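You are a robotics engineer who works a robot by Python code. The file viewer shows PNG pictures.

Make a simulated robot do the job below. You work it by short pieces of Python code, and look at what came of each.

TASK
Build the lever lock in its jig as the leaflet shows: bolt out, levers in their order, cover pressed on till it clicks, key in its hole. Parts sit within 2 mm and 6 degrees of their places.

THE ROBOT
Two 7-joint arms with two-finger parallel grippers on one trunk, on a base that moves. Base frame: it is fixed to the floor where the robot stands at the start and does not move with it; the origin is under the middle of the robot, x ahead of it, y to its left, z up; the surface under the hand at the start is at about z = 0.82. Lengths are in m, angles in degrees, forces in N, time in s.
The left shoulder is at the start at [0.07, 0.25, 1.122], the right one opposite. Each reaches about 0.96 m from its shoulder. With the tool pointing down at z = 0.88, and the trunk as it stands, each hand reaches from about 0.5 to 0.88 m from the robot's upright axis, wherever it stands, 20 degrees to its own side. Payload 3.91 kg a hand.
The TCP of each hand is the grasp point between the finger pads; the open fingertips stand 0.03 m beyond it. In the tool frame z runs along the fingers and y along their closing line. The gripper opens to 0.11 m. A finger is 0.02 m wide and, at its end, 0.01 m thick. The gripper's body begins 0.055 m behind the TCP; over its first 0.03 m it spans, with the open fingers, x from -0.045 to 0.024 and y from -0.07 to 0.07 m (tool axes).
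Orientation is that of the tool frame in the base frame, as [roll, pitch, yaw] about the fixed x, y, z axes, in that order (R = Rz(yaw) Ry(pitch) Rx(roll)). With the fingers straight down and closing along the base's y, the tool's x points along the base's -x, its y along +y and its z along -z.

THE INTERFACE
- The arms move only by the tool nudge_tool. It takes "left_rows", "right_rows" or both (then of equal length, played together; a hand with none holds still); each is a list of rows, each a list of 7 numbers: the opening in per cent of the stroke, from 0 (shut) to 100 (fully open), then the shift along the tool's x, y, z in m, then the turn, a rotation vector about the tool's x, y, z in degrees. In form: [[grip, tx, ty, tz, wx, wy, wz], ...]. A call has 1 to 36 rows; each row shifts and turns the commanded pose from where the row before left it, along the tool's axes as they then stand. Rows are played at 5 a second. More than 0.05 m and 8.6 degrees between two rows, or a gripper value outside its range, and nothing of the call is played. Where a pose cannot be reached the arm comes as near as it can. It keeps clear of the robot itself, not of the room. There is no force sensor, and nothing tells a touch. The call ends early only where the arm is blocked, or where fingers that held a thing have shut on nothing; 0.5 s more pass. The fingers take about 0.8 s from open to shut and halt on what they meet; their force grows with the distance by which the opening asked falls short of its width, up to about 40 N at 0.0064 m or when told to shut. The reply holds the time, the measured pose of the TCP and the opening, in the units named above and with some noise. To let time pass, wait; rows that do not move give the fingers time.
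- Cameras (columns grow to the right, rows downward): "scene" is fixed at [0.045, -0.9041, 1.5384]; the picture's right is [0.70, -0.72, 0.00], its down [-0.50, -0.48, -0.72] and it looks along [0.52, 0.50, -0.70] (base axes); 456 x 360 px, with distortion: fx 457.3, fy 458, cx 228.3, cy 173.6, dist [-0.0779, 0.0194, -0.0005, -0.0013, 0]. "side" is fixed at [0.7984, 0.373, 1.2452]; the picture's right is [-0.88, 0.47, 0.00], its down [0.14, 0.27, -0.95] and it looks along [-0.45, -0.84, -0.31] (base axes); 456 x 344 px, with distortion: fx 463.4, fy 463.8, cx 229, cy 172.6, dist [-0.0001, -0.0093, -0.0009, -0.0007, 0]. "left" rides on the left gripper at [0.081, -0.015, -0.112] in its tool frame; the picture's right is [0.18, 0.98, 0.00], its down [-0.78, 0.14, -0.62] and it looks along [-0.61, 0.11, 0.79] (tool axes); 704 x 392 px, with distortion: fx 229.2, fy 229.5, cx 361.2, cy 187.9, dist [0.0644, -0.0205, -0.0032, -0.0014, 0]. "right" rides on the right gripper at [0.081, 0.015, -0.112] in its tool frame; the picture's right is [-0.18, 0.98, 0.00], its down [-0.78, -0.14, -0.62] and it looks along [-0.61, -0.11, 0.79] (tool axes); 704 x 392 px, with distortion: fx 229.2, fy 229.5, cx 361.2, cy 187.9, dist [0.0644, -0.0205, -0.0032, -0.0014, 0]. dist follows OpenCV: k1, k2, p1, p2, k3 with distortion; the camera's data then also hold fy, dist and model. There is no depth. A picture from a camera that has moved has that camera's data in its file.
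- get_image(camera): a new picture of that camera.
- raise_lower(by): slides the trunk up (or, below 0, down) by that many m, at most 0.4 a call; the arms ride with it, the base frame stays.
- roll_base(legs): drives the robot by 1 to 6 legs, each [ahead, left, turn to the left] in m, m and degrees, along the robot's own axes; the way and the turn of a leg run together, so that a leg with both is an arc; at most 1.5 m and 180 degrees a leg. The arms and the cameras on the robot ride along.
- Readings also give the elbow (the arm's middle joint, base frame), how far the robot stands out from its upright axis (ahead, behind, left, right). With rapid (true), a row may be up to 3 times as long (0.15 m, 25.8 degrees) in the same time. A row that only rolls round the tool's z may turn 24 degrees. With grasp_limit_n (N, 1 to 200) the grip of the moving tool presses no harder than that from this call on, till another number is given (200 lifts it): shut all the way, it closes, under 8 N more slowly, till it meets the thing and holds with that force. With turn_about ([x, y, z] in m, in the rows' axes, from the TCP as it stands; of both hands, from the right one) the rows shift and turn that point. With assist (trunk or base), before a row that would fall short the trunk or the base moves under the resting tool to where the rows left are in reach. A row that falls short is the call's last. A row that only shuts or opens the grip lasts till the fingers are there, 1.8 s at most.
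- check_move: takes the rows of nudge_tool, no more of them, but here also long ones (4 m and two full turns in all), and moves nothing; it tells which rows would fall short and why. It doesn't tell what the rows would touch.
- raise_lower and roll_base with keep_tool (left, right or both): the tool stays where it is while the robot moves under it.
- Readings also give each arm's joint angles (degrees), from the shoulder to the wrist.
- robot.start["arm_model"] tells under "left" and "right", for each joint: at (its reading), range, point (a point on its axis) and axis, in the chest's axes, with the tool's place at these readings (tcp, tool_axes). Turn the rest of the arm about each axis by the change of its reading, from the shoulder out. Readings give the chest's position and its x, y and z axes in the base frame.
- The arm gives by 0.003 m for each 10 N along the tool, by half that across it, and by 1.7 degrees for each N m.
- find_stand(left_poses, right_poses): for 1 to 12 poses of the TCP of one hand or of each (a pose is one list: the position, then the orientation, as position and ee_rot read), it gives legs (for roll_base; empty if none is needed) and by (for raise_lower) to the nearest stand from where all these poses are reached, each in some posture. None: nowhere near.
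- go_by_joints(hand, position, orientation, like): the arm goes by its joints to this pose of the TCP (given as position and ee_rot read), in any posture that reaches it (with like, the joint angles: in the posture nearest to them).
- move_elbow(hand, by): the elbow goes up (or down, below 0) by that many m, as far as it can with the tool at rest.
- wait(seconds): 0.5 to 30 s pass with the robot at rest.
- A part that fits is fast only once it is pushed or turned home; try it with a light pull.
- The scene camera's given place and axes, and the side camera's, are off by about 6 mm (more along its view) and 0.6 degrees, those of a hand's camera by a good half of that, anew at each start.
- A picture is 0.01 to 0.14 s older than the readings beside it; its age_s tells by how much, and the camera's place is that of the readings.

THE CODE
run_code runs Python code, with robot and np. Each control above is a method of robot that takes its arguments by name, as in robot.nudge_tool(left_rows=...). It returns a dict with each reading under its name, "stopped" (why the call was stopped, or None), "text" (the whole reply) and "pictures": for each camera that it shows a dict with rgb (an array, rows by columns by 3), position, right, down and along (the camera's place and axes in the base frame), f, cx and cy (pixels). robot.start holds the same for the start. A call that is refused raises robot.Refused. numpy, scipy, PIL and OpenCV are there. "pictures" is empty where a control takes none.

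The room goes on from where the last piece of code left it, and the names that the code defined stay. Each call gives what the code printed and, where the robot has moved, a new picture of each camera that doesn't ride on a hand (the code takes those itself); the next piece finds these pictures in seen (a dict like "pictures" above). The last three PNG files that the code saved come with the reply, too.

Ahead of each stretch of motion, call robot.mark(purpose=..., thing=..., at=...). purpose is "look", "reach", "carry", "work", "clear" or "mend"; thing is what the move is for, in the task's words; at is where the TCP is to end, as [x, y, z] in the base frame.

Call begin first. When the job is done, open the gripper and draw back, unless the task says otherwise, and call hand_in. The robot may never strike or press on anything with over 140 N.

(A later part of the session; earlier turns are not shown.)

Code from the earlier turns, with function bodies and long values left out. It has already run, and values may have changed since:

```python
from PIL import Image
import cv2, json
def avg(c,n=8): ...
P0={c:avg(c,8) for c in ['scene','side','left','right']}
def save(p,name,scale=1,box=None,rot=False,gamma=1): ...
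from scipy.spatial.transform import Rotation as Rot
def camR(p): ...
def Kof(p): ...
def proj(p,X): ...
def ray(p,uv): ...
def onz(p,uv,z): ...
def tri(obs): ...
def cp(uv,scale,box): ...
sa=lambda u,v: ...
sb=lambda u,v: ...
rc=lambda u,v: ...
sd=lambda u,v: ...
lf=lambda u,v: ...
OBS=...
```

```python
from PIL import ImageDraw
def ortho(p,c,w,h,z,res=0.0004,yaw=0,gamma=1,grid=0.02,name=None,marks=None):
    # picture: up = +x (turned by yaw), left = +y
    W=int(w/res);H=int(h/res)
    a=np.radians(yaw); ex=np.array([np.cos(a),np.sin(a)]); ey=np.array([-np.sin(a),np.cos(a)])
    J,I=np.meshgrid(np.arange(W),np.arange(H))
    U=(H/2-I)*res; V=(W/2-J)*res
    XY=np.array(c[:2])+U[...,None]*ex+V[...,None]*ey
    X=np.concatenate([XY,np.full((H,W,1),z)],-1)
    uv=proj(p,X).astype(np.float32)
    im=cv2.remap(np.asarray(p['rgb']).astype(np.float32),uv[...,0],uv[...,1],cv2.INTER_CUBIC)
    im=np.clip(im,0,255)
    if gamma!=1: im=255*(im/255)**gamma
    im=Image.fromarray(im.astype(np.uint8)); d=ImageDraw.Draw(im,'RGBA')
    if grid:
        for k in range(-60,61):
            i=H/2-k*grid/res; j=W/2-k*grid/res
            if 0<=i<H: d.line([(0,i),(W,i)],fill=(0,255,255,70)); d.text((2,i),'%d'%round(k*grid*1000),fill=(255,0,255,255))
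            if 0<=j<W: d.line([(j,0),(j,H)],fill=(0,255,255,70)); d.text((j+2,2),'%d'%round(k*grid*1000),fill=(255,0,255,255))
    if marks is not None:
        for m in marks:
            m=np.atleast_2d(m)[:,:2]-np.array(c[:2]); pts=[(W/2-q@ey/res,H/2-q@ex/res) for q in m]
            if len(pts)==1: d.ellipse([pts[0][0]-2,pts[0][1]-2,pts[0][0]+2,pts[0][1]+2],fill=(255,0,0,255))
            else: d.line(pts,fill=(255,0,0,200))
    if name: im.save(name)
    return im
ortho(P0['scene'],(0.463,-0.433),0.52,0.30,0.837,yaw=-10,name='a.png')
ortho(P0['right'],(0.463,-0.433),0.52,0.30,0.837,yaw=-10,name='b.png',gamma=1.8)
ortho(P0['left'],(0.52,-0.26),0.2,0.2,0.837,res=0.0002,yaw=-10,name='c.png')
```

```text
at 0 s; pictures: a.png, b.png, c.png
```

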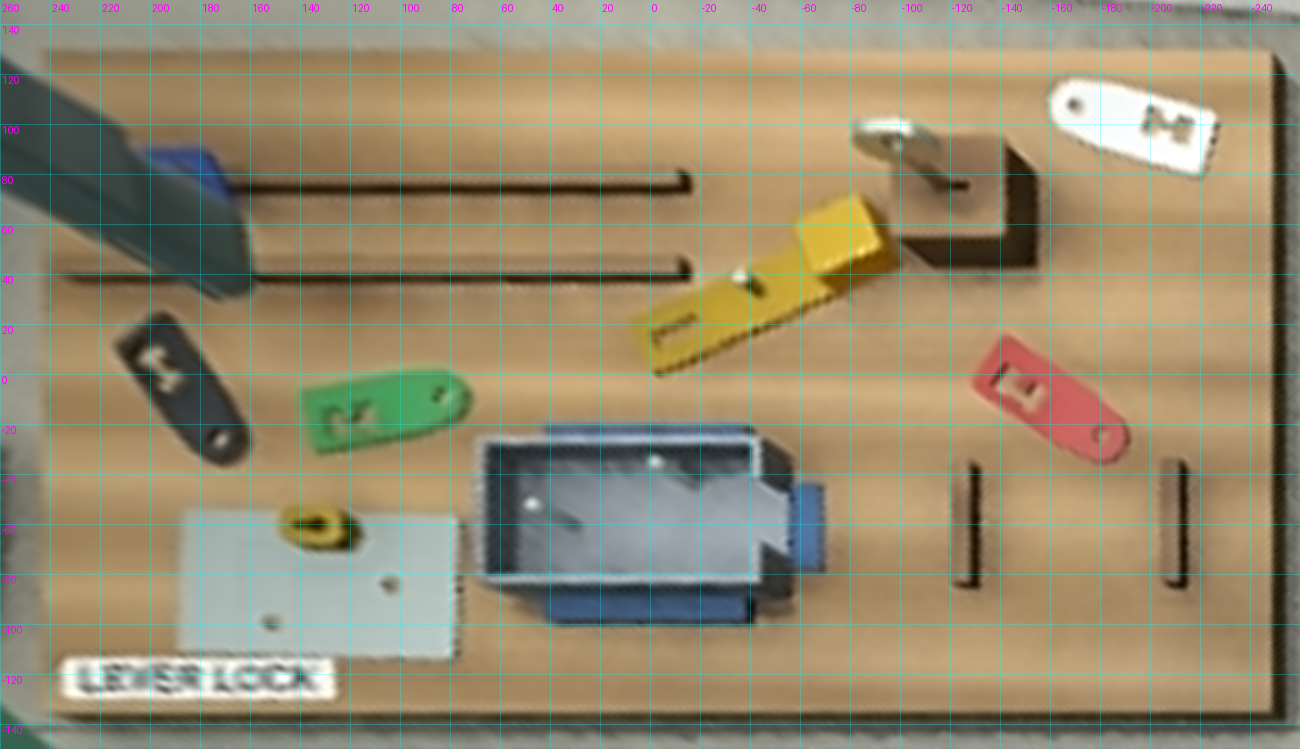

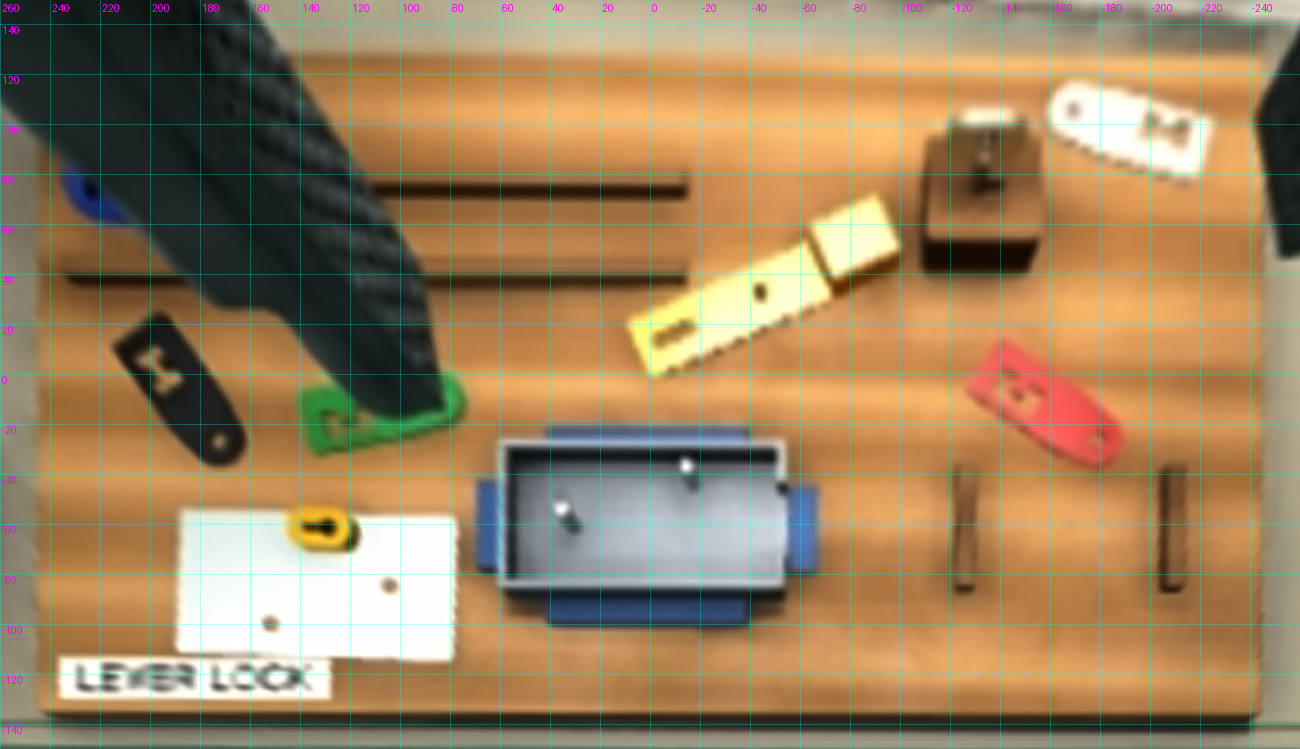

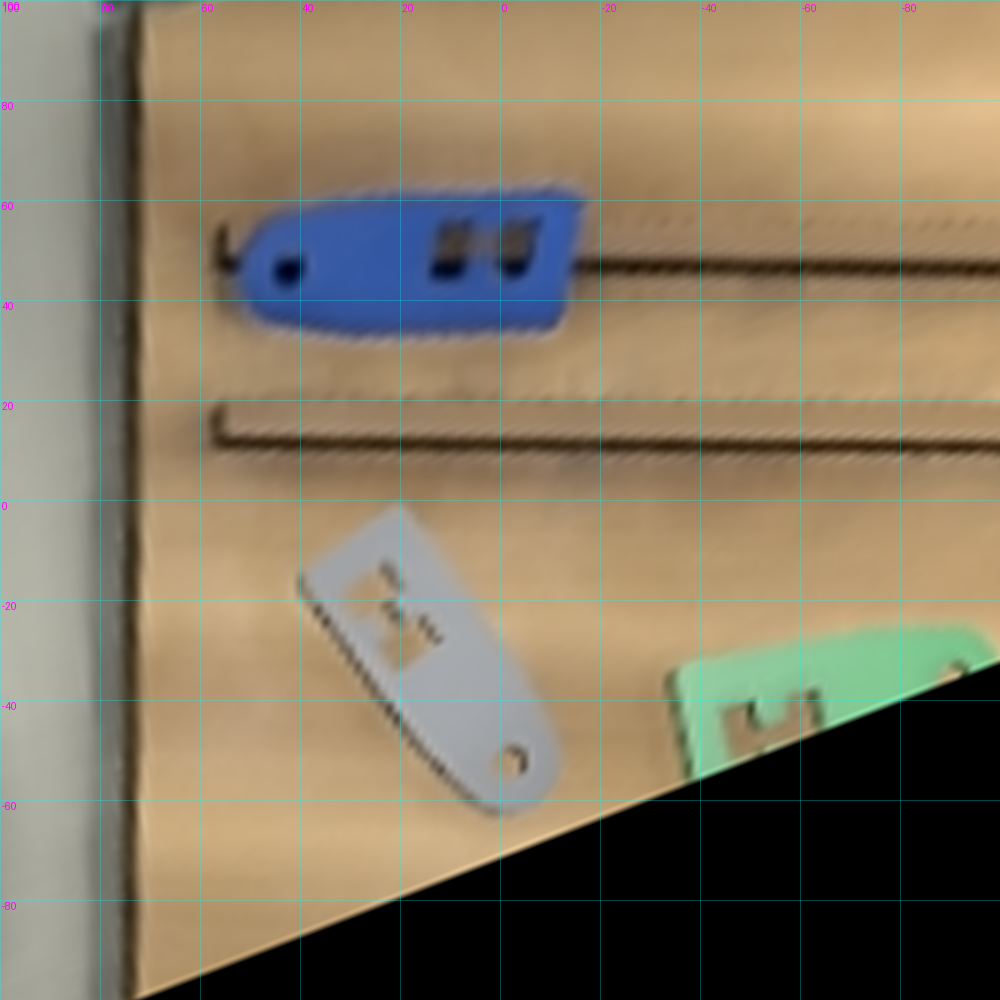

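```python
save(P0['side'],'a.png',8,(205,0,355,150),gamma=0.7)
save(P0['right'],'b.png',4,(180,100,560,290),gamma=0.6)
save(P0['scene'],'c.png',10,(110,70,210,170),gamma=0.7)
r=robot.get_image(camera='right'); print(r.keys())
ps=np.array([robot.get_image(camera='right')['pictures']['right']['position'] for i in range(10)])
print(ps.mean(0),ps.std(0)*1000)
print(robot.check_move(right_rows=[[50,-0.17,-0.02,0.30,0,0,73]]))
```

```text
dict_keys(['stopped', 'text', 'taken', 'pictures'])
[ 0.2418 -0.4694  1.2843] [0. 0. 0.]
{'stopped': None, 'text': 'every row is in reach', 'every row is in reach': '', 'pictures': {}}
at 0 s; pictures: scene, side, a.png, b.png, c.png
```

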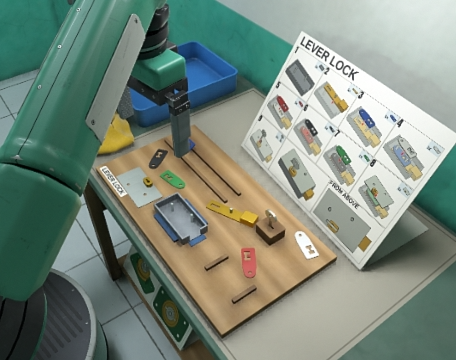

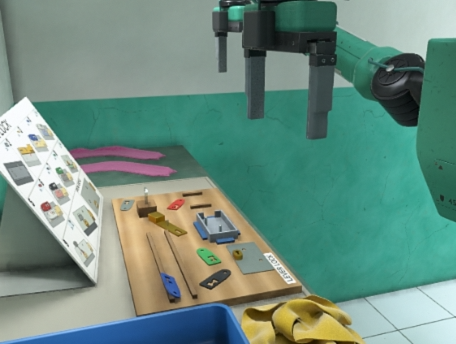

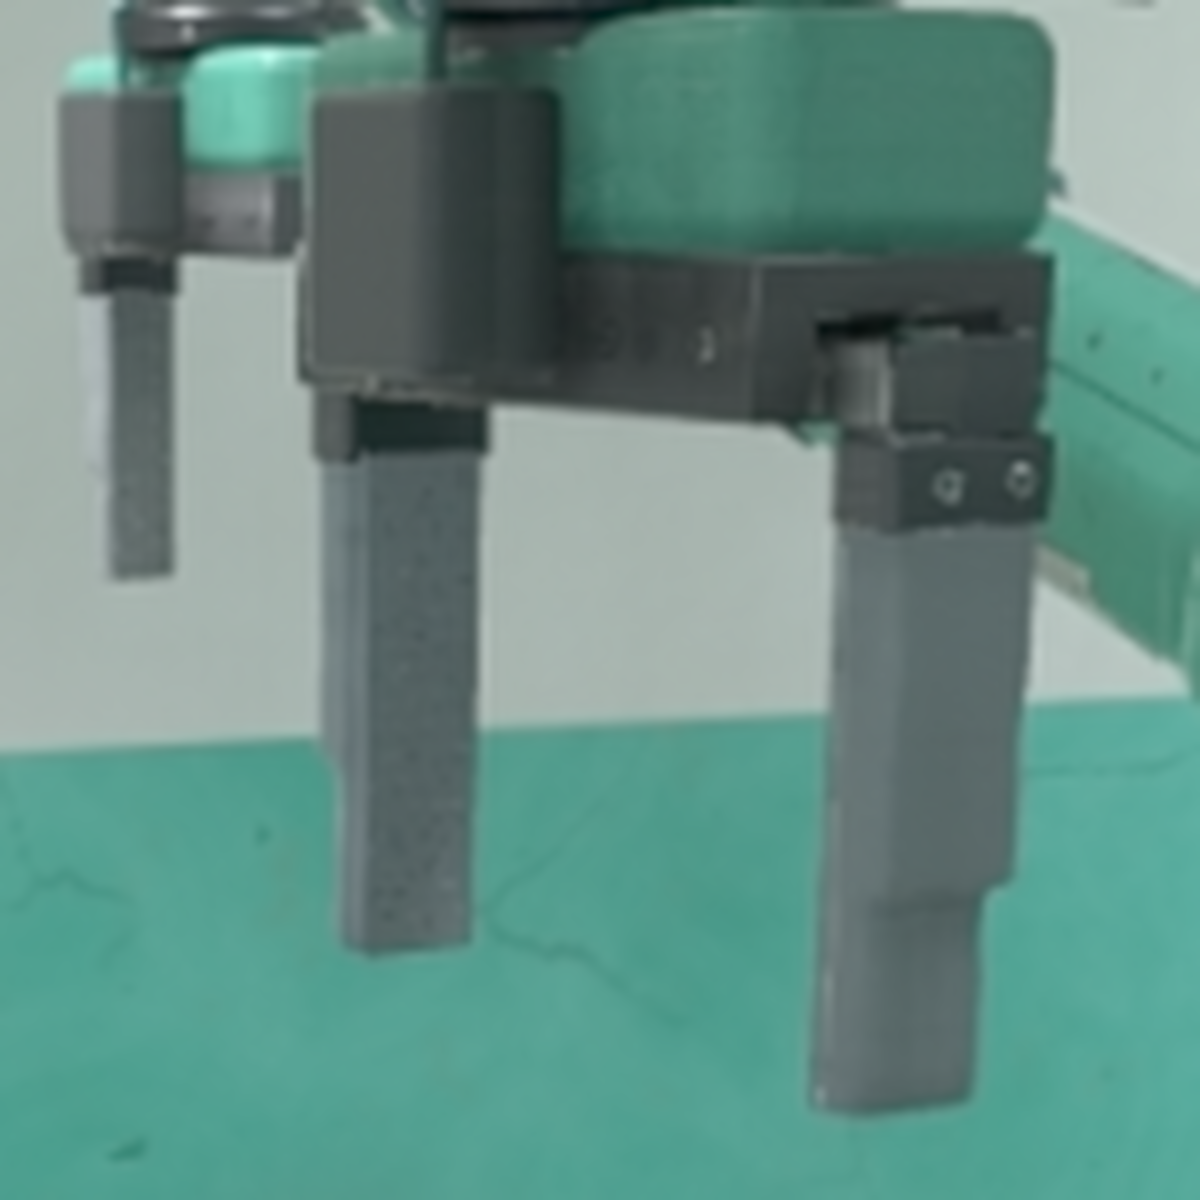

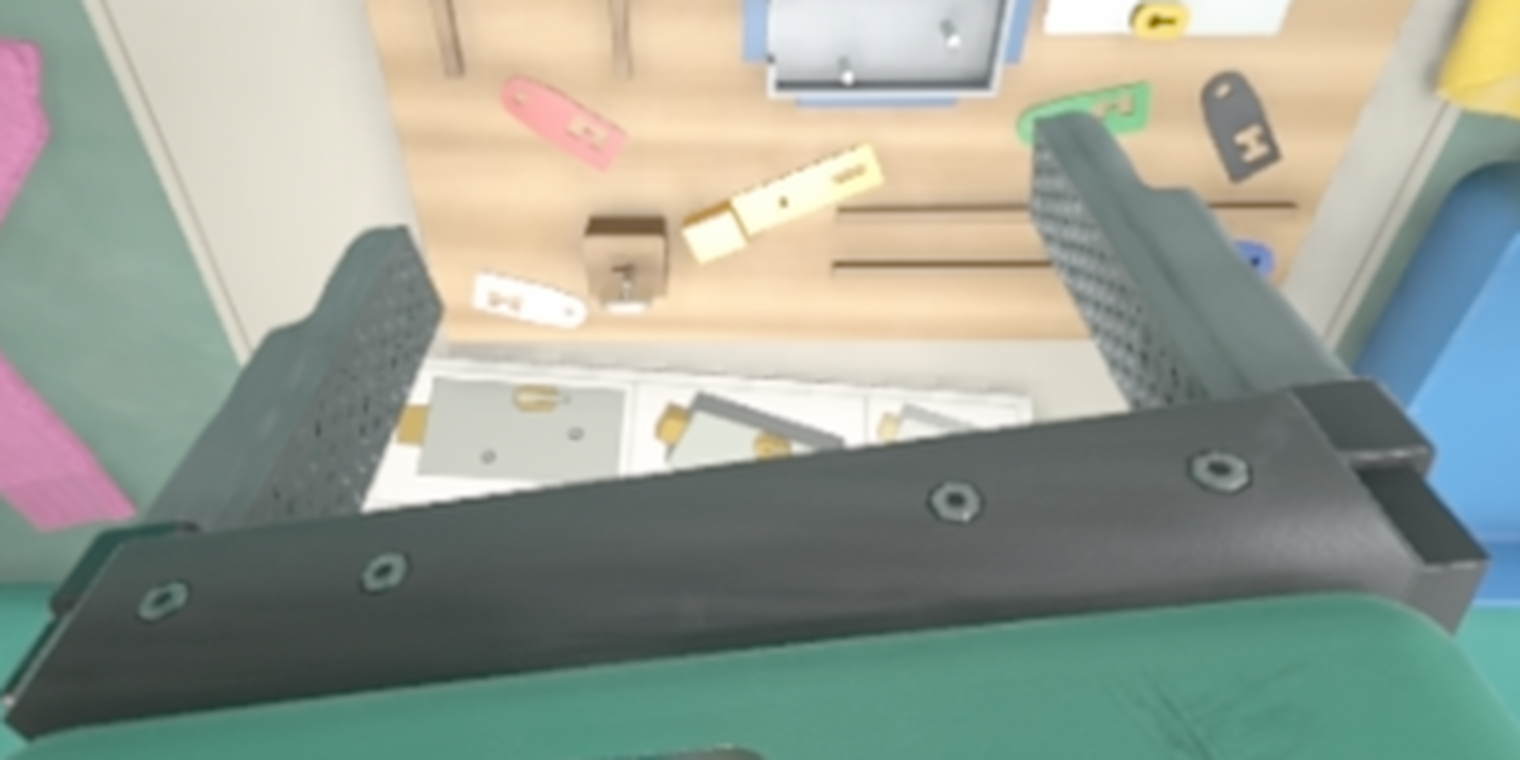

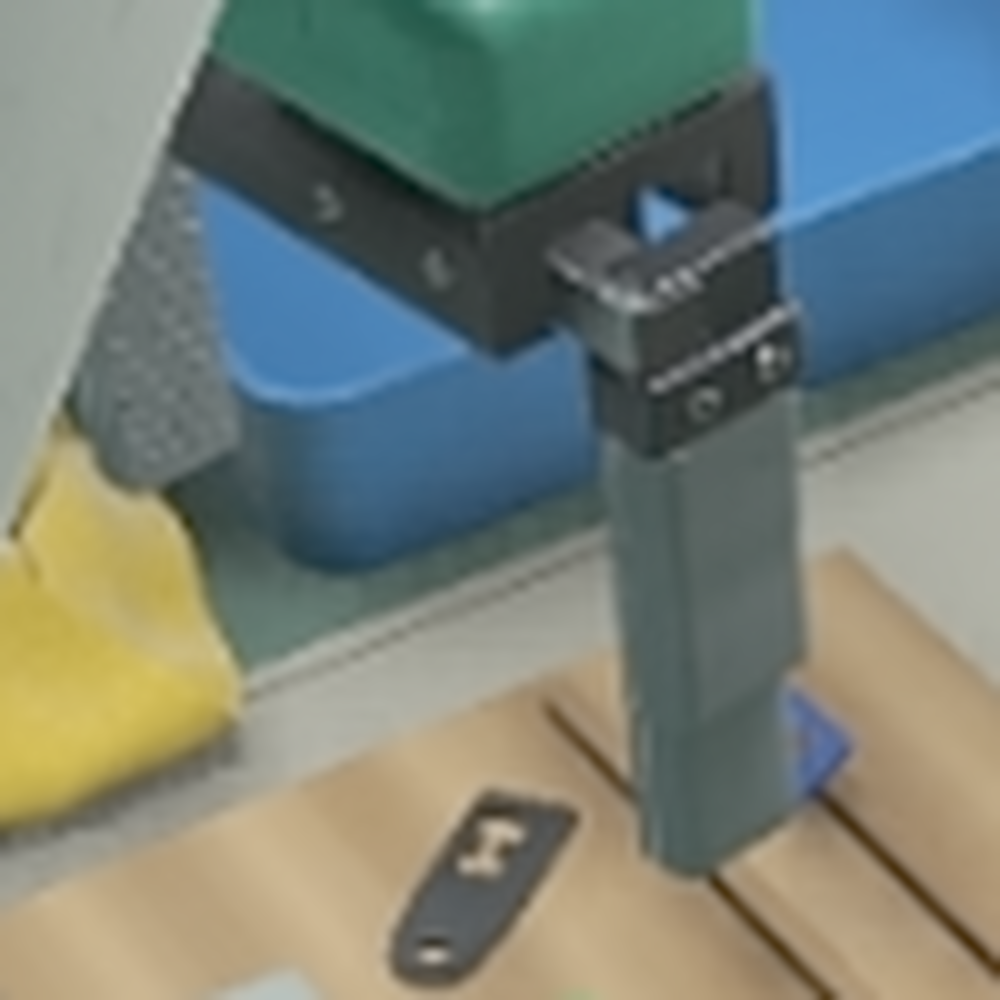

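```python
def Ree(e): return Rot.from_euler('xyz',e,degrees=True).as_matrix()
def Rdown(yaw): return Ree([180,0,yaw])
class S: pass
S.p=np.array(robot.start['right_position']); S.R=Ree([180,0,180]); S.yaw=180.; S.g=100.; S.tilt=np.zeros(3); S.last=robot.start
def Rcmd(yaw,tilt): return Rot.from_rotvec(np.radians(tilt)).as_matrix()@Rdown(yaw)
LOG=[]
def pct(w): return float(np.clip(w/0.11*100,0,100))
def play(poses,quiet=False,**kw):
    # poses: list of (p,yaw,tilt,grip)
    for s in range(0,len(poses),36):
        rows=[];p,R=S.p,S.R
        for (q,yaw,tilt,g) in poses[s:s+36]:
            Q=Rcmd(yaw,tilt)
            rows.append([float(g)]+[float(x) for x in R.T@(np.array(q)-p)]+[float(x) for x in np.degrees(Rot.from_matrix(R.T@Q).as_rotvec())])
            p,R=np.array(q,float),Q
        r=robot.nudge_tool(right_rows=rows,**kw)
        S.p,S.R,S.yaw,S.tilt,S.g=p,R,yaw,np.array(tilt,float),g; S.last=r
        LOG.append((S.p.copy(),S.R.copy(),{k:v for k,v in r.items() if k!='pictures'}))
        if r['stopped']:
            print('STOPPED',r['text']); return r
    if not quiet: rep()
    return r
def rep():
    r=S.last
    e=np.degrees(Rot.from_matrix(Ree(r['right_ee_rot'])@S.R.T).as_rotvec())
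    print('t',r['clock'],'cmd',S.p,round(S.yaw,2),'meas',r['right_position'],r['right_ee_rot'],'err mm',np.round((np.array(r['right_position'])-S.p)*1000,2),'rot',np.round(e,2),'w',r['right_width'],'q',r['right_joint angles'],'chest',r['chest position'])
def path(pts,yaw=None,g=None,tilt=None,v=0.04,w=8.0,rnd=0.03,yspan=(0,1),gspan=(0,0.7),nmin=2):
    # smooth path through rounded corners, eased at both ends
    yaw=S.yaw if yaw is None else yaw; g=S.g if g is None else g; tilt=S.tilt if tilt is None else np.array(tilt,float)
    P=[S.p]+[np.array(q,float) for q in pts]; D=[P[0]]
    for i in range(1,len(P)-1):
        a,b,c=P[i-1],P[i],P[i+1]; la=np.linalg.norm(b-a); lc=np.linalg.norm(c-b)
        A=b+(a-b)/la*min(rnd,la/2); C=b+(c-b)/lc*min(rnd,lc/2)
        for t in np.linspace(0,1,20): D.append((1-t)**2*A+2*t*(1-t)*b+t*t*C)
    D.append(P[-1]); D=np.array(D); L=np.r_[0,np.cumsum(np.linalg.norm(np.diff(D,axis=0),axis=1)+1e-12)]
    def ease(t,a=0.25):
        t=np.clip(t,0,1); vm=1/(1-a)
        return np.where(t<a,vm*t*t/(2*a),np.where(t>1-a,1-vm*(1-t)**2/(2*a),vm*(t-a/2)))
    n=nmin
    while True:
        t=np.arange(0,n+1)/n; s=ease(t)
        Q=np.stack([np.interp(s*L[-1],L,D[:,k]) for k in range(3)],1)
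        f=np.clip((s-yspan[0])/(yspan[1]-yspan[0]),0,1)
        Y=S.yaw+(yaw-S.yaw)*f; T=S.tilt+(tilt-S.tilt)*f[:,None]
        dr=np.sqrt(np.diff(Y)**2+(np.diff(T,axis=0)**2).sum(1))
        if np.linalg.norm(np.diff(Q,axis=0),axis=1).max()<=v and dr.max()<=w: break
        n+=1
    G=S.g+(g-S.g)*np.clip((s-gspan[0])/(gspan[1]-gspan[0]),0,1)
    return [(Q[i],Y[i],T[i],G[i]) for i in range(1,n+1)]
V={}
P0['right']['tcp']=np.array(robot.start['right_position']);P0['right']['rot']=np.array(robot.start['right_ee_rot']);P0['right']['w']=0.1098
P0['right']['cmd']=(S.p.copy(),S.R.copy())
V['s0']=P0['right']
def snap(name,n=6):
    p=avg('right',n); p['tcp']=np.array(S.last['right_position']); p['rot']=np.array(S.last['right_ee_rot']); p['w']=S.last['right_width']; p['cmd']=(S.p.copy(),S.R.copy())
    V[name]=p; return p
robot.mark(purpose='reach',thing='bolt',at=[0.494,-0.506,0.866])
r=play(path([(0.42,-0.495,1.0)],yaw=130,g=pct(0.06),gspan=(0,1)))
print(r['text'], r['pictures'].keys())
save(snap('s1'),'a.png',2)
```

```text
t 2.9 cmd [ 0.42  -0.495  1.   ] 130.0 meas [0.4181, -0.4942, 1.0025] [-179.9, -0.3, 130.3] err mm [-1.9  0.8  2.5] rot [0.16 0.27 0.3 ] w 0.0613 q [8.9, 102.9, -5.9, 118.4, -77.1, 86.8, -103.8] chest [0.0043, -0.0022, 1.1206]
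clock: 2.9
left_position: [0.4982, -0.054, 1.1625]
left_ee_rot: [179.8, -0.2, 179.9]
left_width: 0.1099
left_joint angles: [111.7, 10.8, -81.3, 90.7, -68.1, 101.8, -96.1]
left_elbow: [0.4364, 0.3065, 1.2712]
right_position: [0.4181, -0.4942, 1.0025]
right_ee_rot: [-179.9, -0.3, 130.3]
right_width: 0.0613
right_joint angles: [8.9, 102.9, -5.9, 118.4, -77.1, 86.8, -103.8]
right_elbow: [0.0763, -0.6389, 1.2105]
right joints allow a turn about the tool's z of: [300.0, -70.0]
trunk travel left (down, up): [-0.557, 0.383]
robot x, y, heading: [0.0039, 0.0017, -0.2]
stands out: [0.543, 0.29, 0.37, 0.721]
chest position: [0.0043, -0.0022, 1.1206]
chest axes: [[1.0, 0.0, -0.003], [0.0, 1.0, 0.0019], [0.003, -0.0019, 1.0]] dict_keys([])
at 3 s; pictures: scene, side, a.png
```

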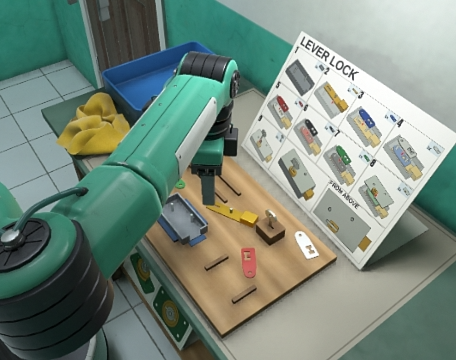

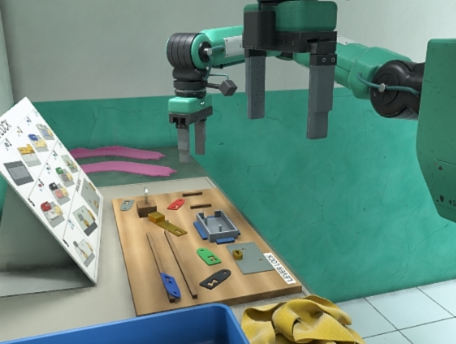

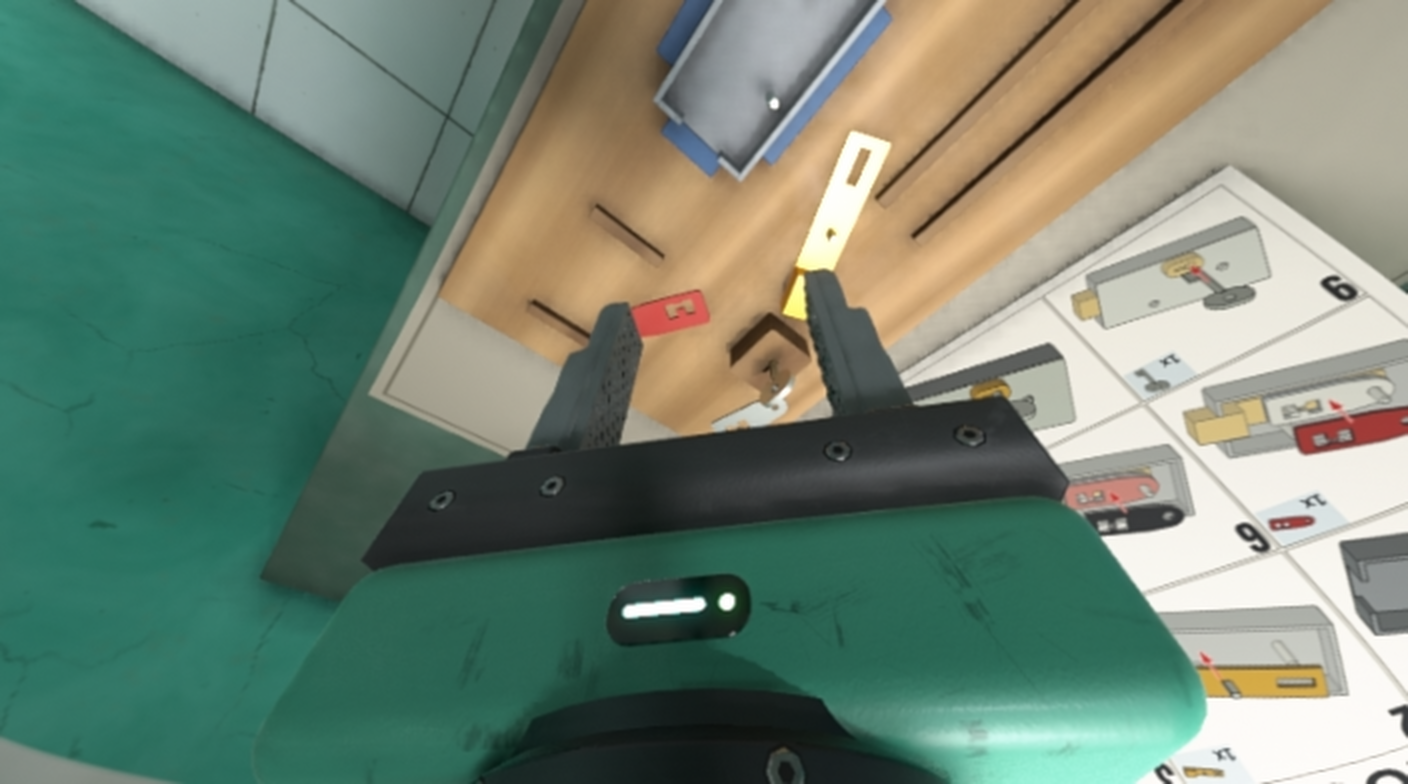

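```python
for i in range(4):
    p=robot.get_image(camera='right')['pictures']['right']; print(p['position'],p['right'],p['down'],p['along'],p['age_s'])
for k in V:
    p=V[k]; R=Ree(p['rot']); print(k,p['position'],R.T@(p['position']-p['tcp']),(R.T@camR(p)).T.ravel())
p=robot.start['pictures']; print(p.keys())
print(repr(robot.get_image(camera='right')['pictures']['right']['position'].tolist()), S.last['right_position'])
```

```text
[ 0.3781 -0.4243  1.1131] [ 0.8661  0.4998 -0.0023] [ 0.3965 -0.6843  0.612 ] [ 0.3044 -0.531  -0.7908] 0.047
[ 0.3781 -0.4243  1.1131] [ 0.8661  0.4998 -0.0023] [ 0.3965 -0.6843  0.612 ] [ 0.3044 -0.531  -0.7908] 0.047
[ 0.3781 -0.4243  1.1131] [ 0.8661  0.4998 -0.0023] [ 0.3965 -0.6843  0.612 ] [ 0.3044 -0.531  -0.7908] 0.047
[ 0.3781 -0.4243  1.1131] [ 0.8661  0.4998 -0.0023] [ 0.3965 -0.6843  0.612 ] [ 0.3044 -0.531  -0.7908] 0.047
s0 [ 0.2418 -0.4694  1.2843] [ 0.0813  0.014  -0.1115] [-0.1775  0.9841 -0.0007 -0.7747 -0.1401 -0.6166 -0.6069 -0.1089  0.7873]
s1 [ 0.3781 -0.4243  1.1131] [ 0.0798  0.0145 -0.1102] [-0.179   0.9838 -0.0004 -0.7751 -0.1413 -0.6158 -0.606  -0.1099  0.7879]
dict_keys(['scene', 'right', 'left', 'side'])
[0.3781, -0.4243, 1.1131] [0.4181, -0.4942, 1.0025]
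at 3 s; pictures: none, as the robot has not moved
```

```python
for h in ['right','left']:
    p=robot.start['pictures'][h]; R=Ree(robot.start[h+'_ee_rot']); print(p['position'],R.T@(p['position']-robot.start[h+'_position']),(R.T@camR(p)).T.ravel())
a=robot.get_image(camera='right')['pictures']['right']['rgb'].astype(float); b=robot.get_image(camera='right')['pictures']['right']['rgb'].astype(float)
print((a-b).std(), (a-V['s1']['rgb']).std())
p=robot.get_image(camera='left')['pictures']['left']; R=Ree(S.last['left_ee_rot']); print(p['position'],R.T@(p['position']-S.last['left_position']),(R.T@camR(p)).T.ravel())
save(V['s1'],'a.png',6,(500,70,704,392),rot=True)
save(V['s1'],'b.png',7,(300,0,480,220),gamma=1.3)
```

```text
[ 0.2418 -0.4694  1.2843] [ 0.0813  0.014  -0.1115] [-0.1775  0.9841 -0.0007 -0.7747 -0.1401 -0.6166 -0.6069 -0.1089  0.7873]
[ 0.4171 -0.0686  1.2748] [ 0.0817 -0.0141 -0.1123] [ 0.1806  0.9836  0.0017 -0.7735  0.1431 -0.6175 -0.6076  0.1102  0.7866]
4.632625597449285 1.366631797829962
[ 0.417  -0.0684  1.2751] [ 0.0816 -0.0141 -0.1124] [ 0.1807  0.9835  0.0006 -0.774   0.1426 -0.6169 -0.6069  0.111   0.787 ]
at 3 s; pictures: a.png, b.png
```

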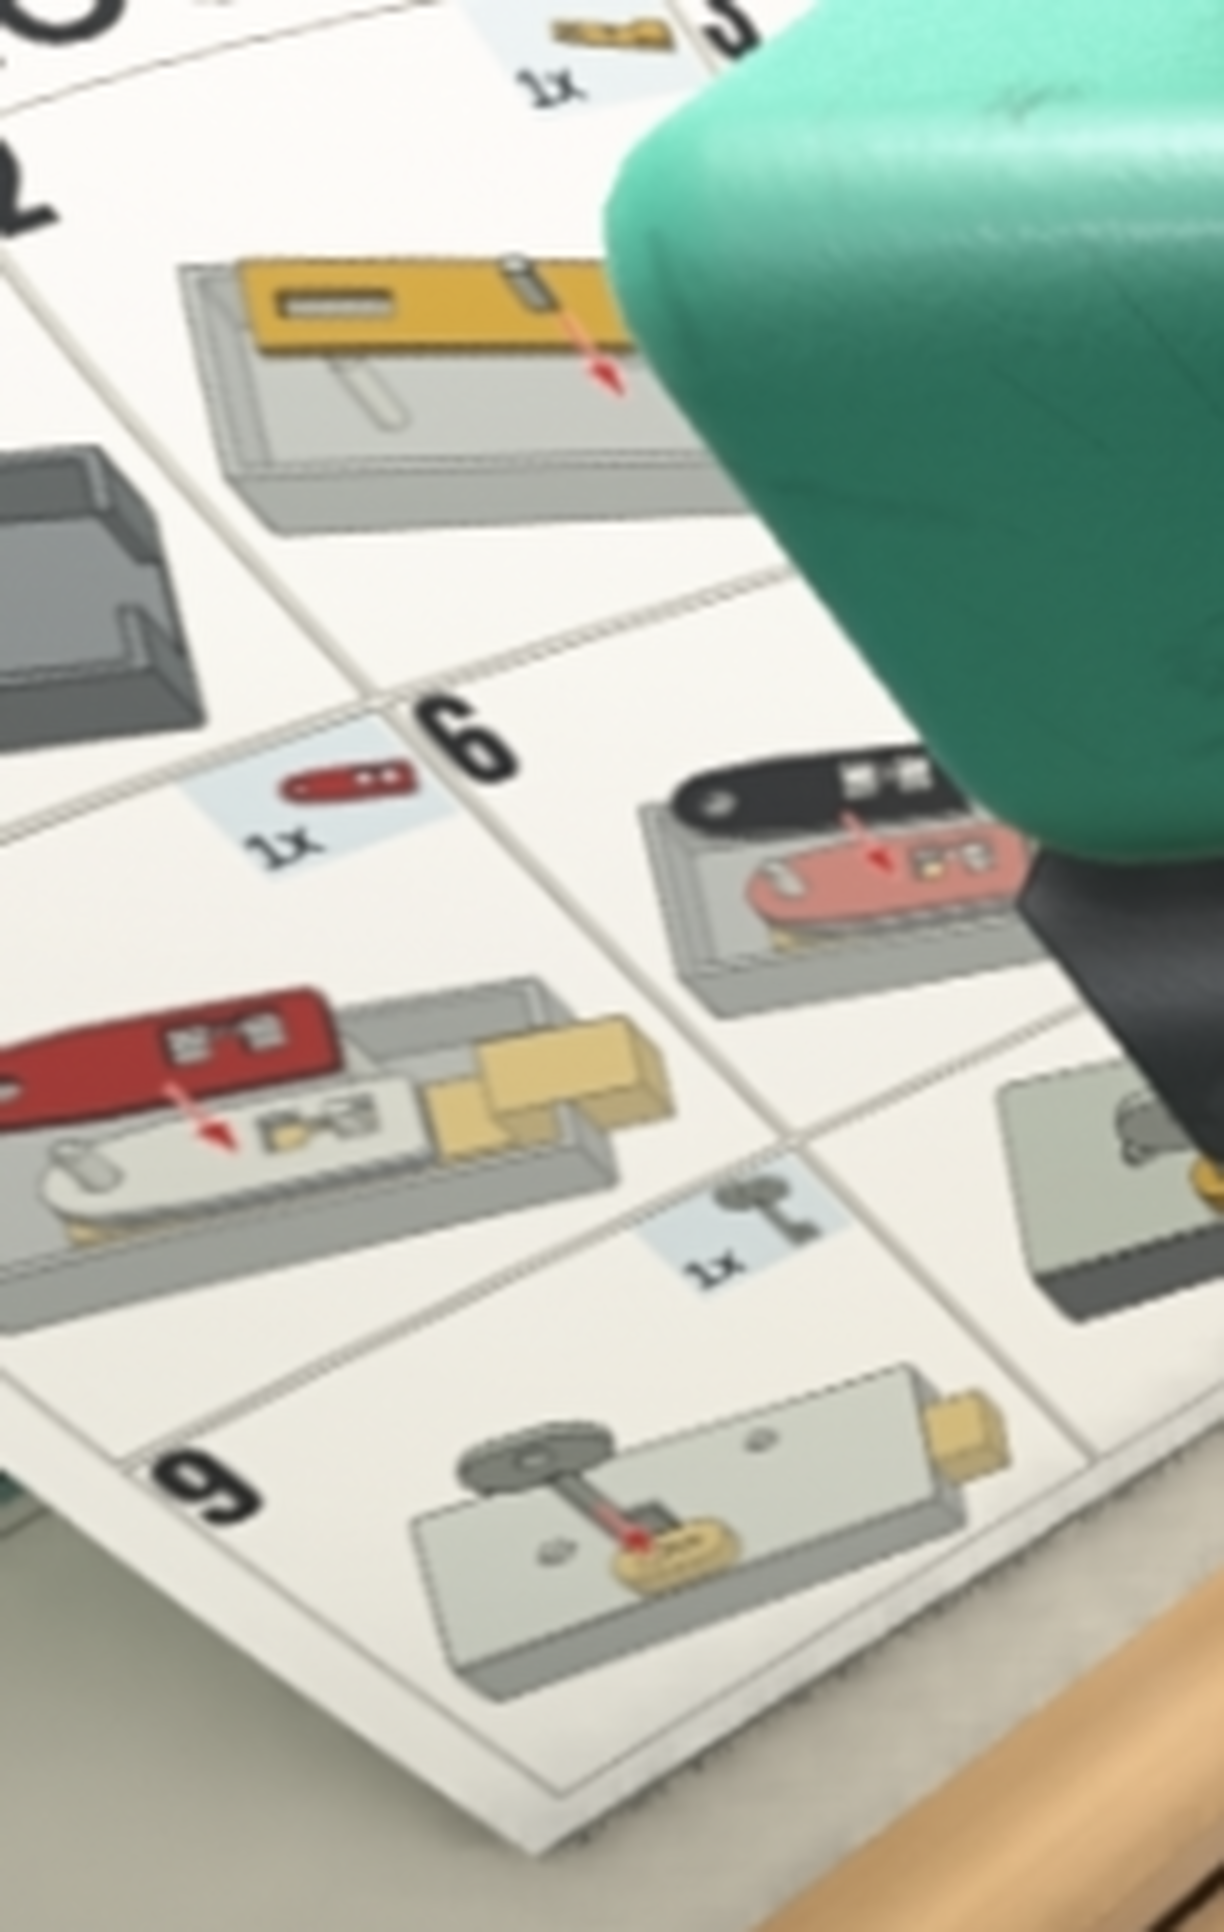

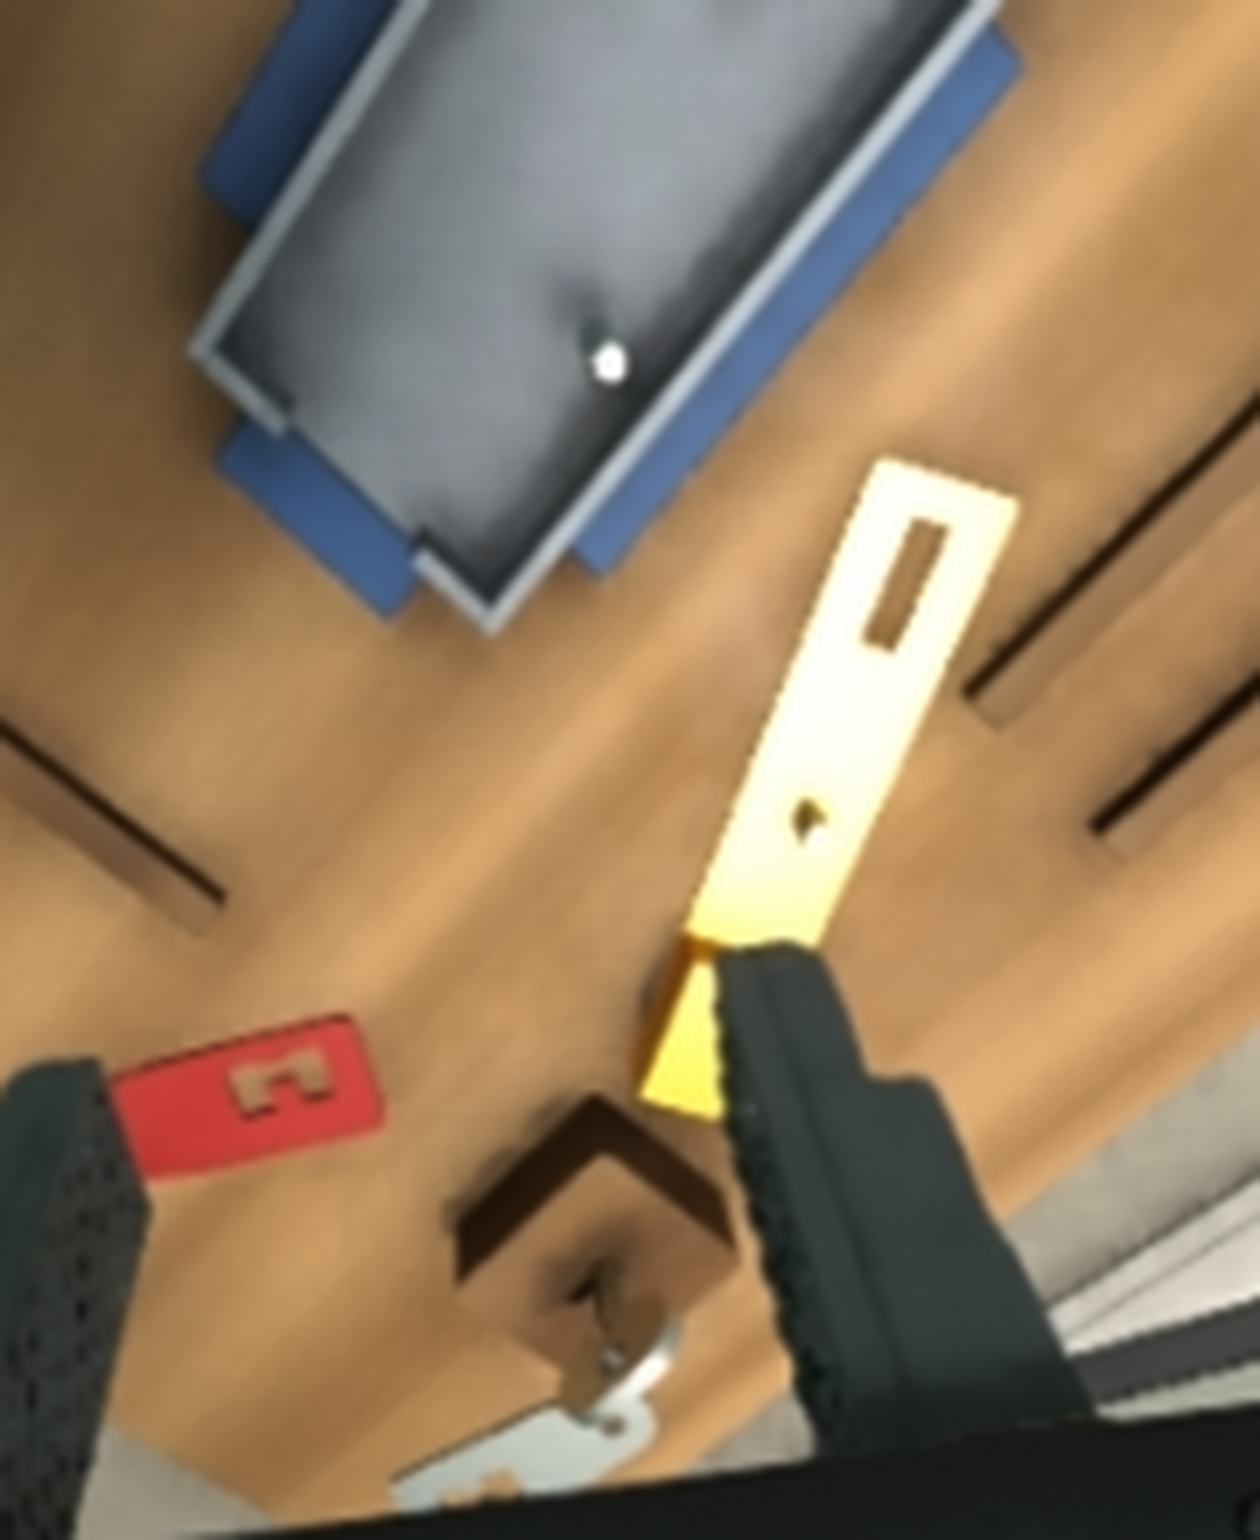

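```python
import time
r=play(path([(0.484,-0.504,0.935)],yaw=107,g=pct(0.045),gspan=(0,1)))
def mount(p):
    R=Ree(p['rot']); return R.T@(p['position']-p['tcp'])
for i in range(3):
    p=snap('s2',1); print(p['position'],mount(p),p['age_s']); time.sleep(0.2)
p=snap('s2'); print(p['position'],mount(p))
save(p,'a.png',2)
```

```text
t 4.5 cmd [ 0.484 -0.504  0.935] 107.0 meas [0.4836, -0.5037, 0.9356] [-179.7, -0.2, 107.0] err mm [-0.4  0.3  0.6] rot [0.1  0.35 0.  ] w 0.0441 q [-25.1, 110.9, 12.1, 108.8, -75.9, 70.9, -83.8] chest [0.0048, -0.0022, 1.1206]
[ 0.4744 -0.4226  1.0478] [ 0.0806  0.0143 -0.112 ] 0.04
[ 0.4744 -0.4226  1.0478] [ 0.0806  0.0143 -0.112 ] 0.04
[ 0.4744 -0.4226  1.0478] [ 0.0806  0.0143 -0.112 ] 0.04
[ 0.4744 -0.4226  1.0478] [ 0.0806  0.0143 -0.112 ]
at 5 s; pictures: scene, side, a.png
```

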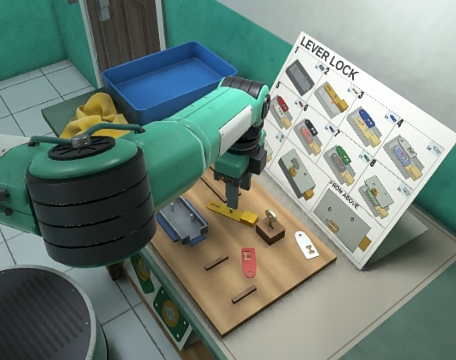

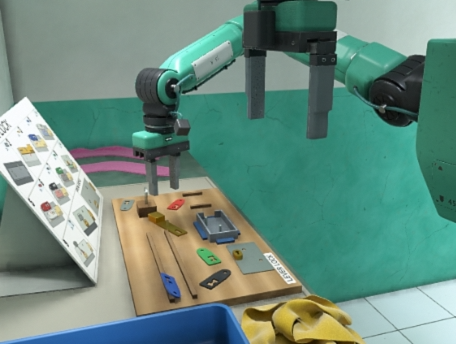

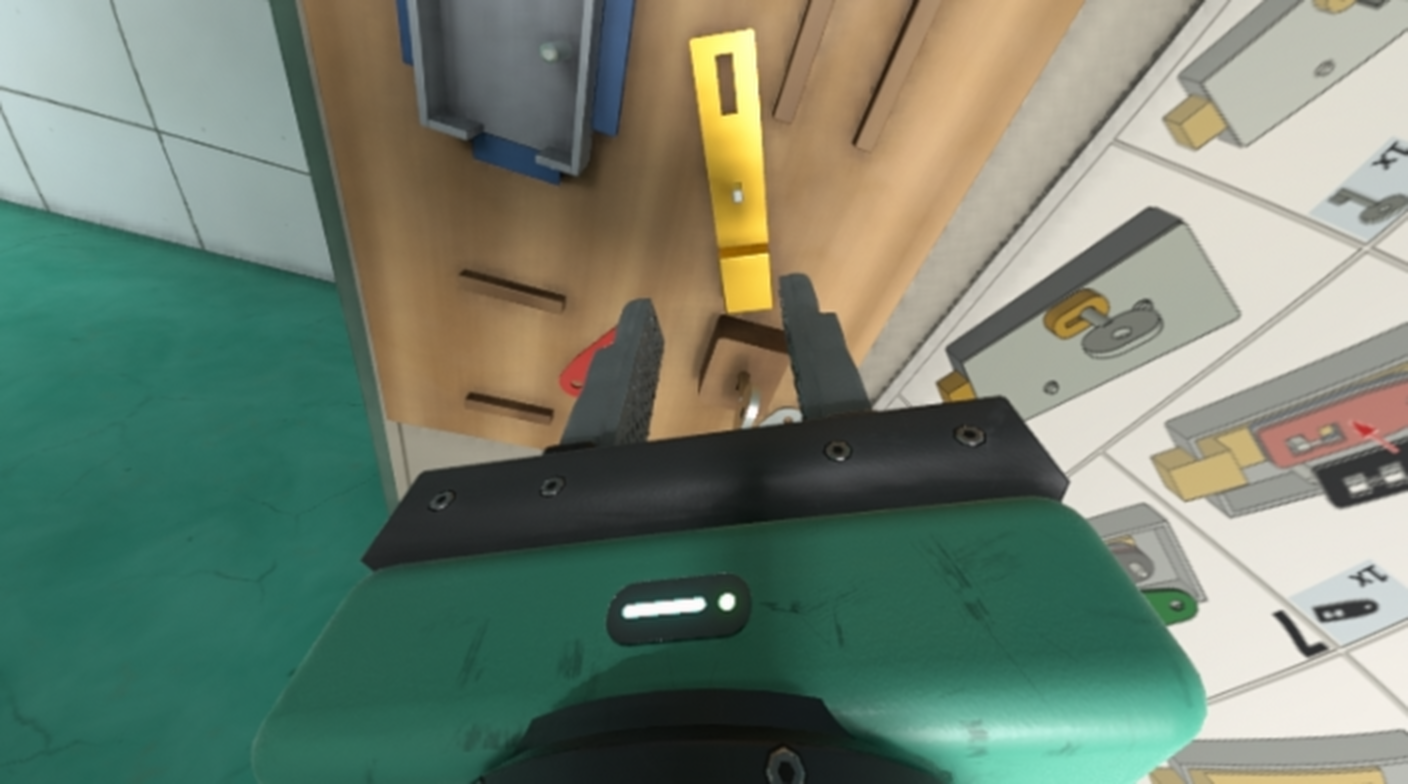

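```python
save(V['s2'],'a.png',8,(300,5,440,215),gamma=0.85)
save(V['s2'],'b.png',7,(185,0,335,225),gamma=0.7)
save(V['s2'],'c.png',6,(460,0,704,320),rot=True)
```

```text
at 5 s; pictures: a.png, b.png, c.png
```

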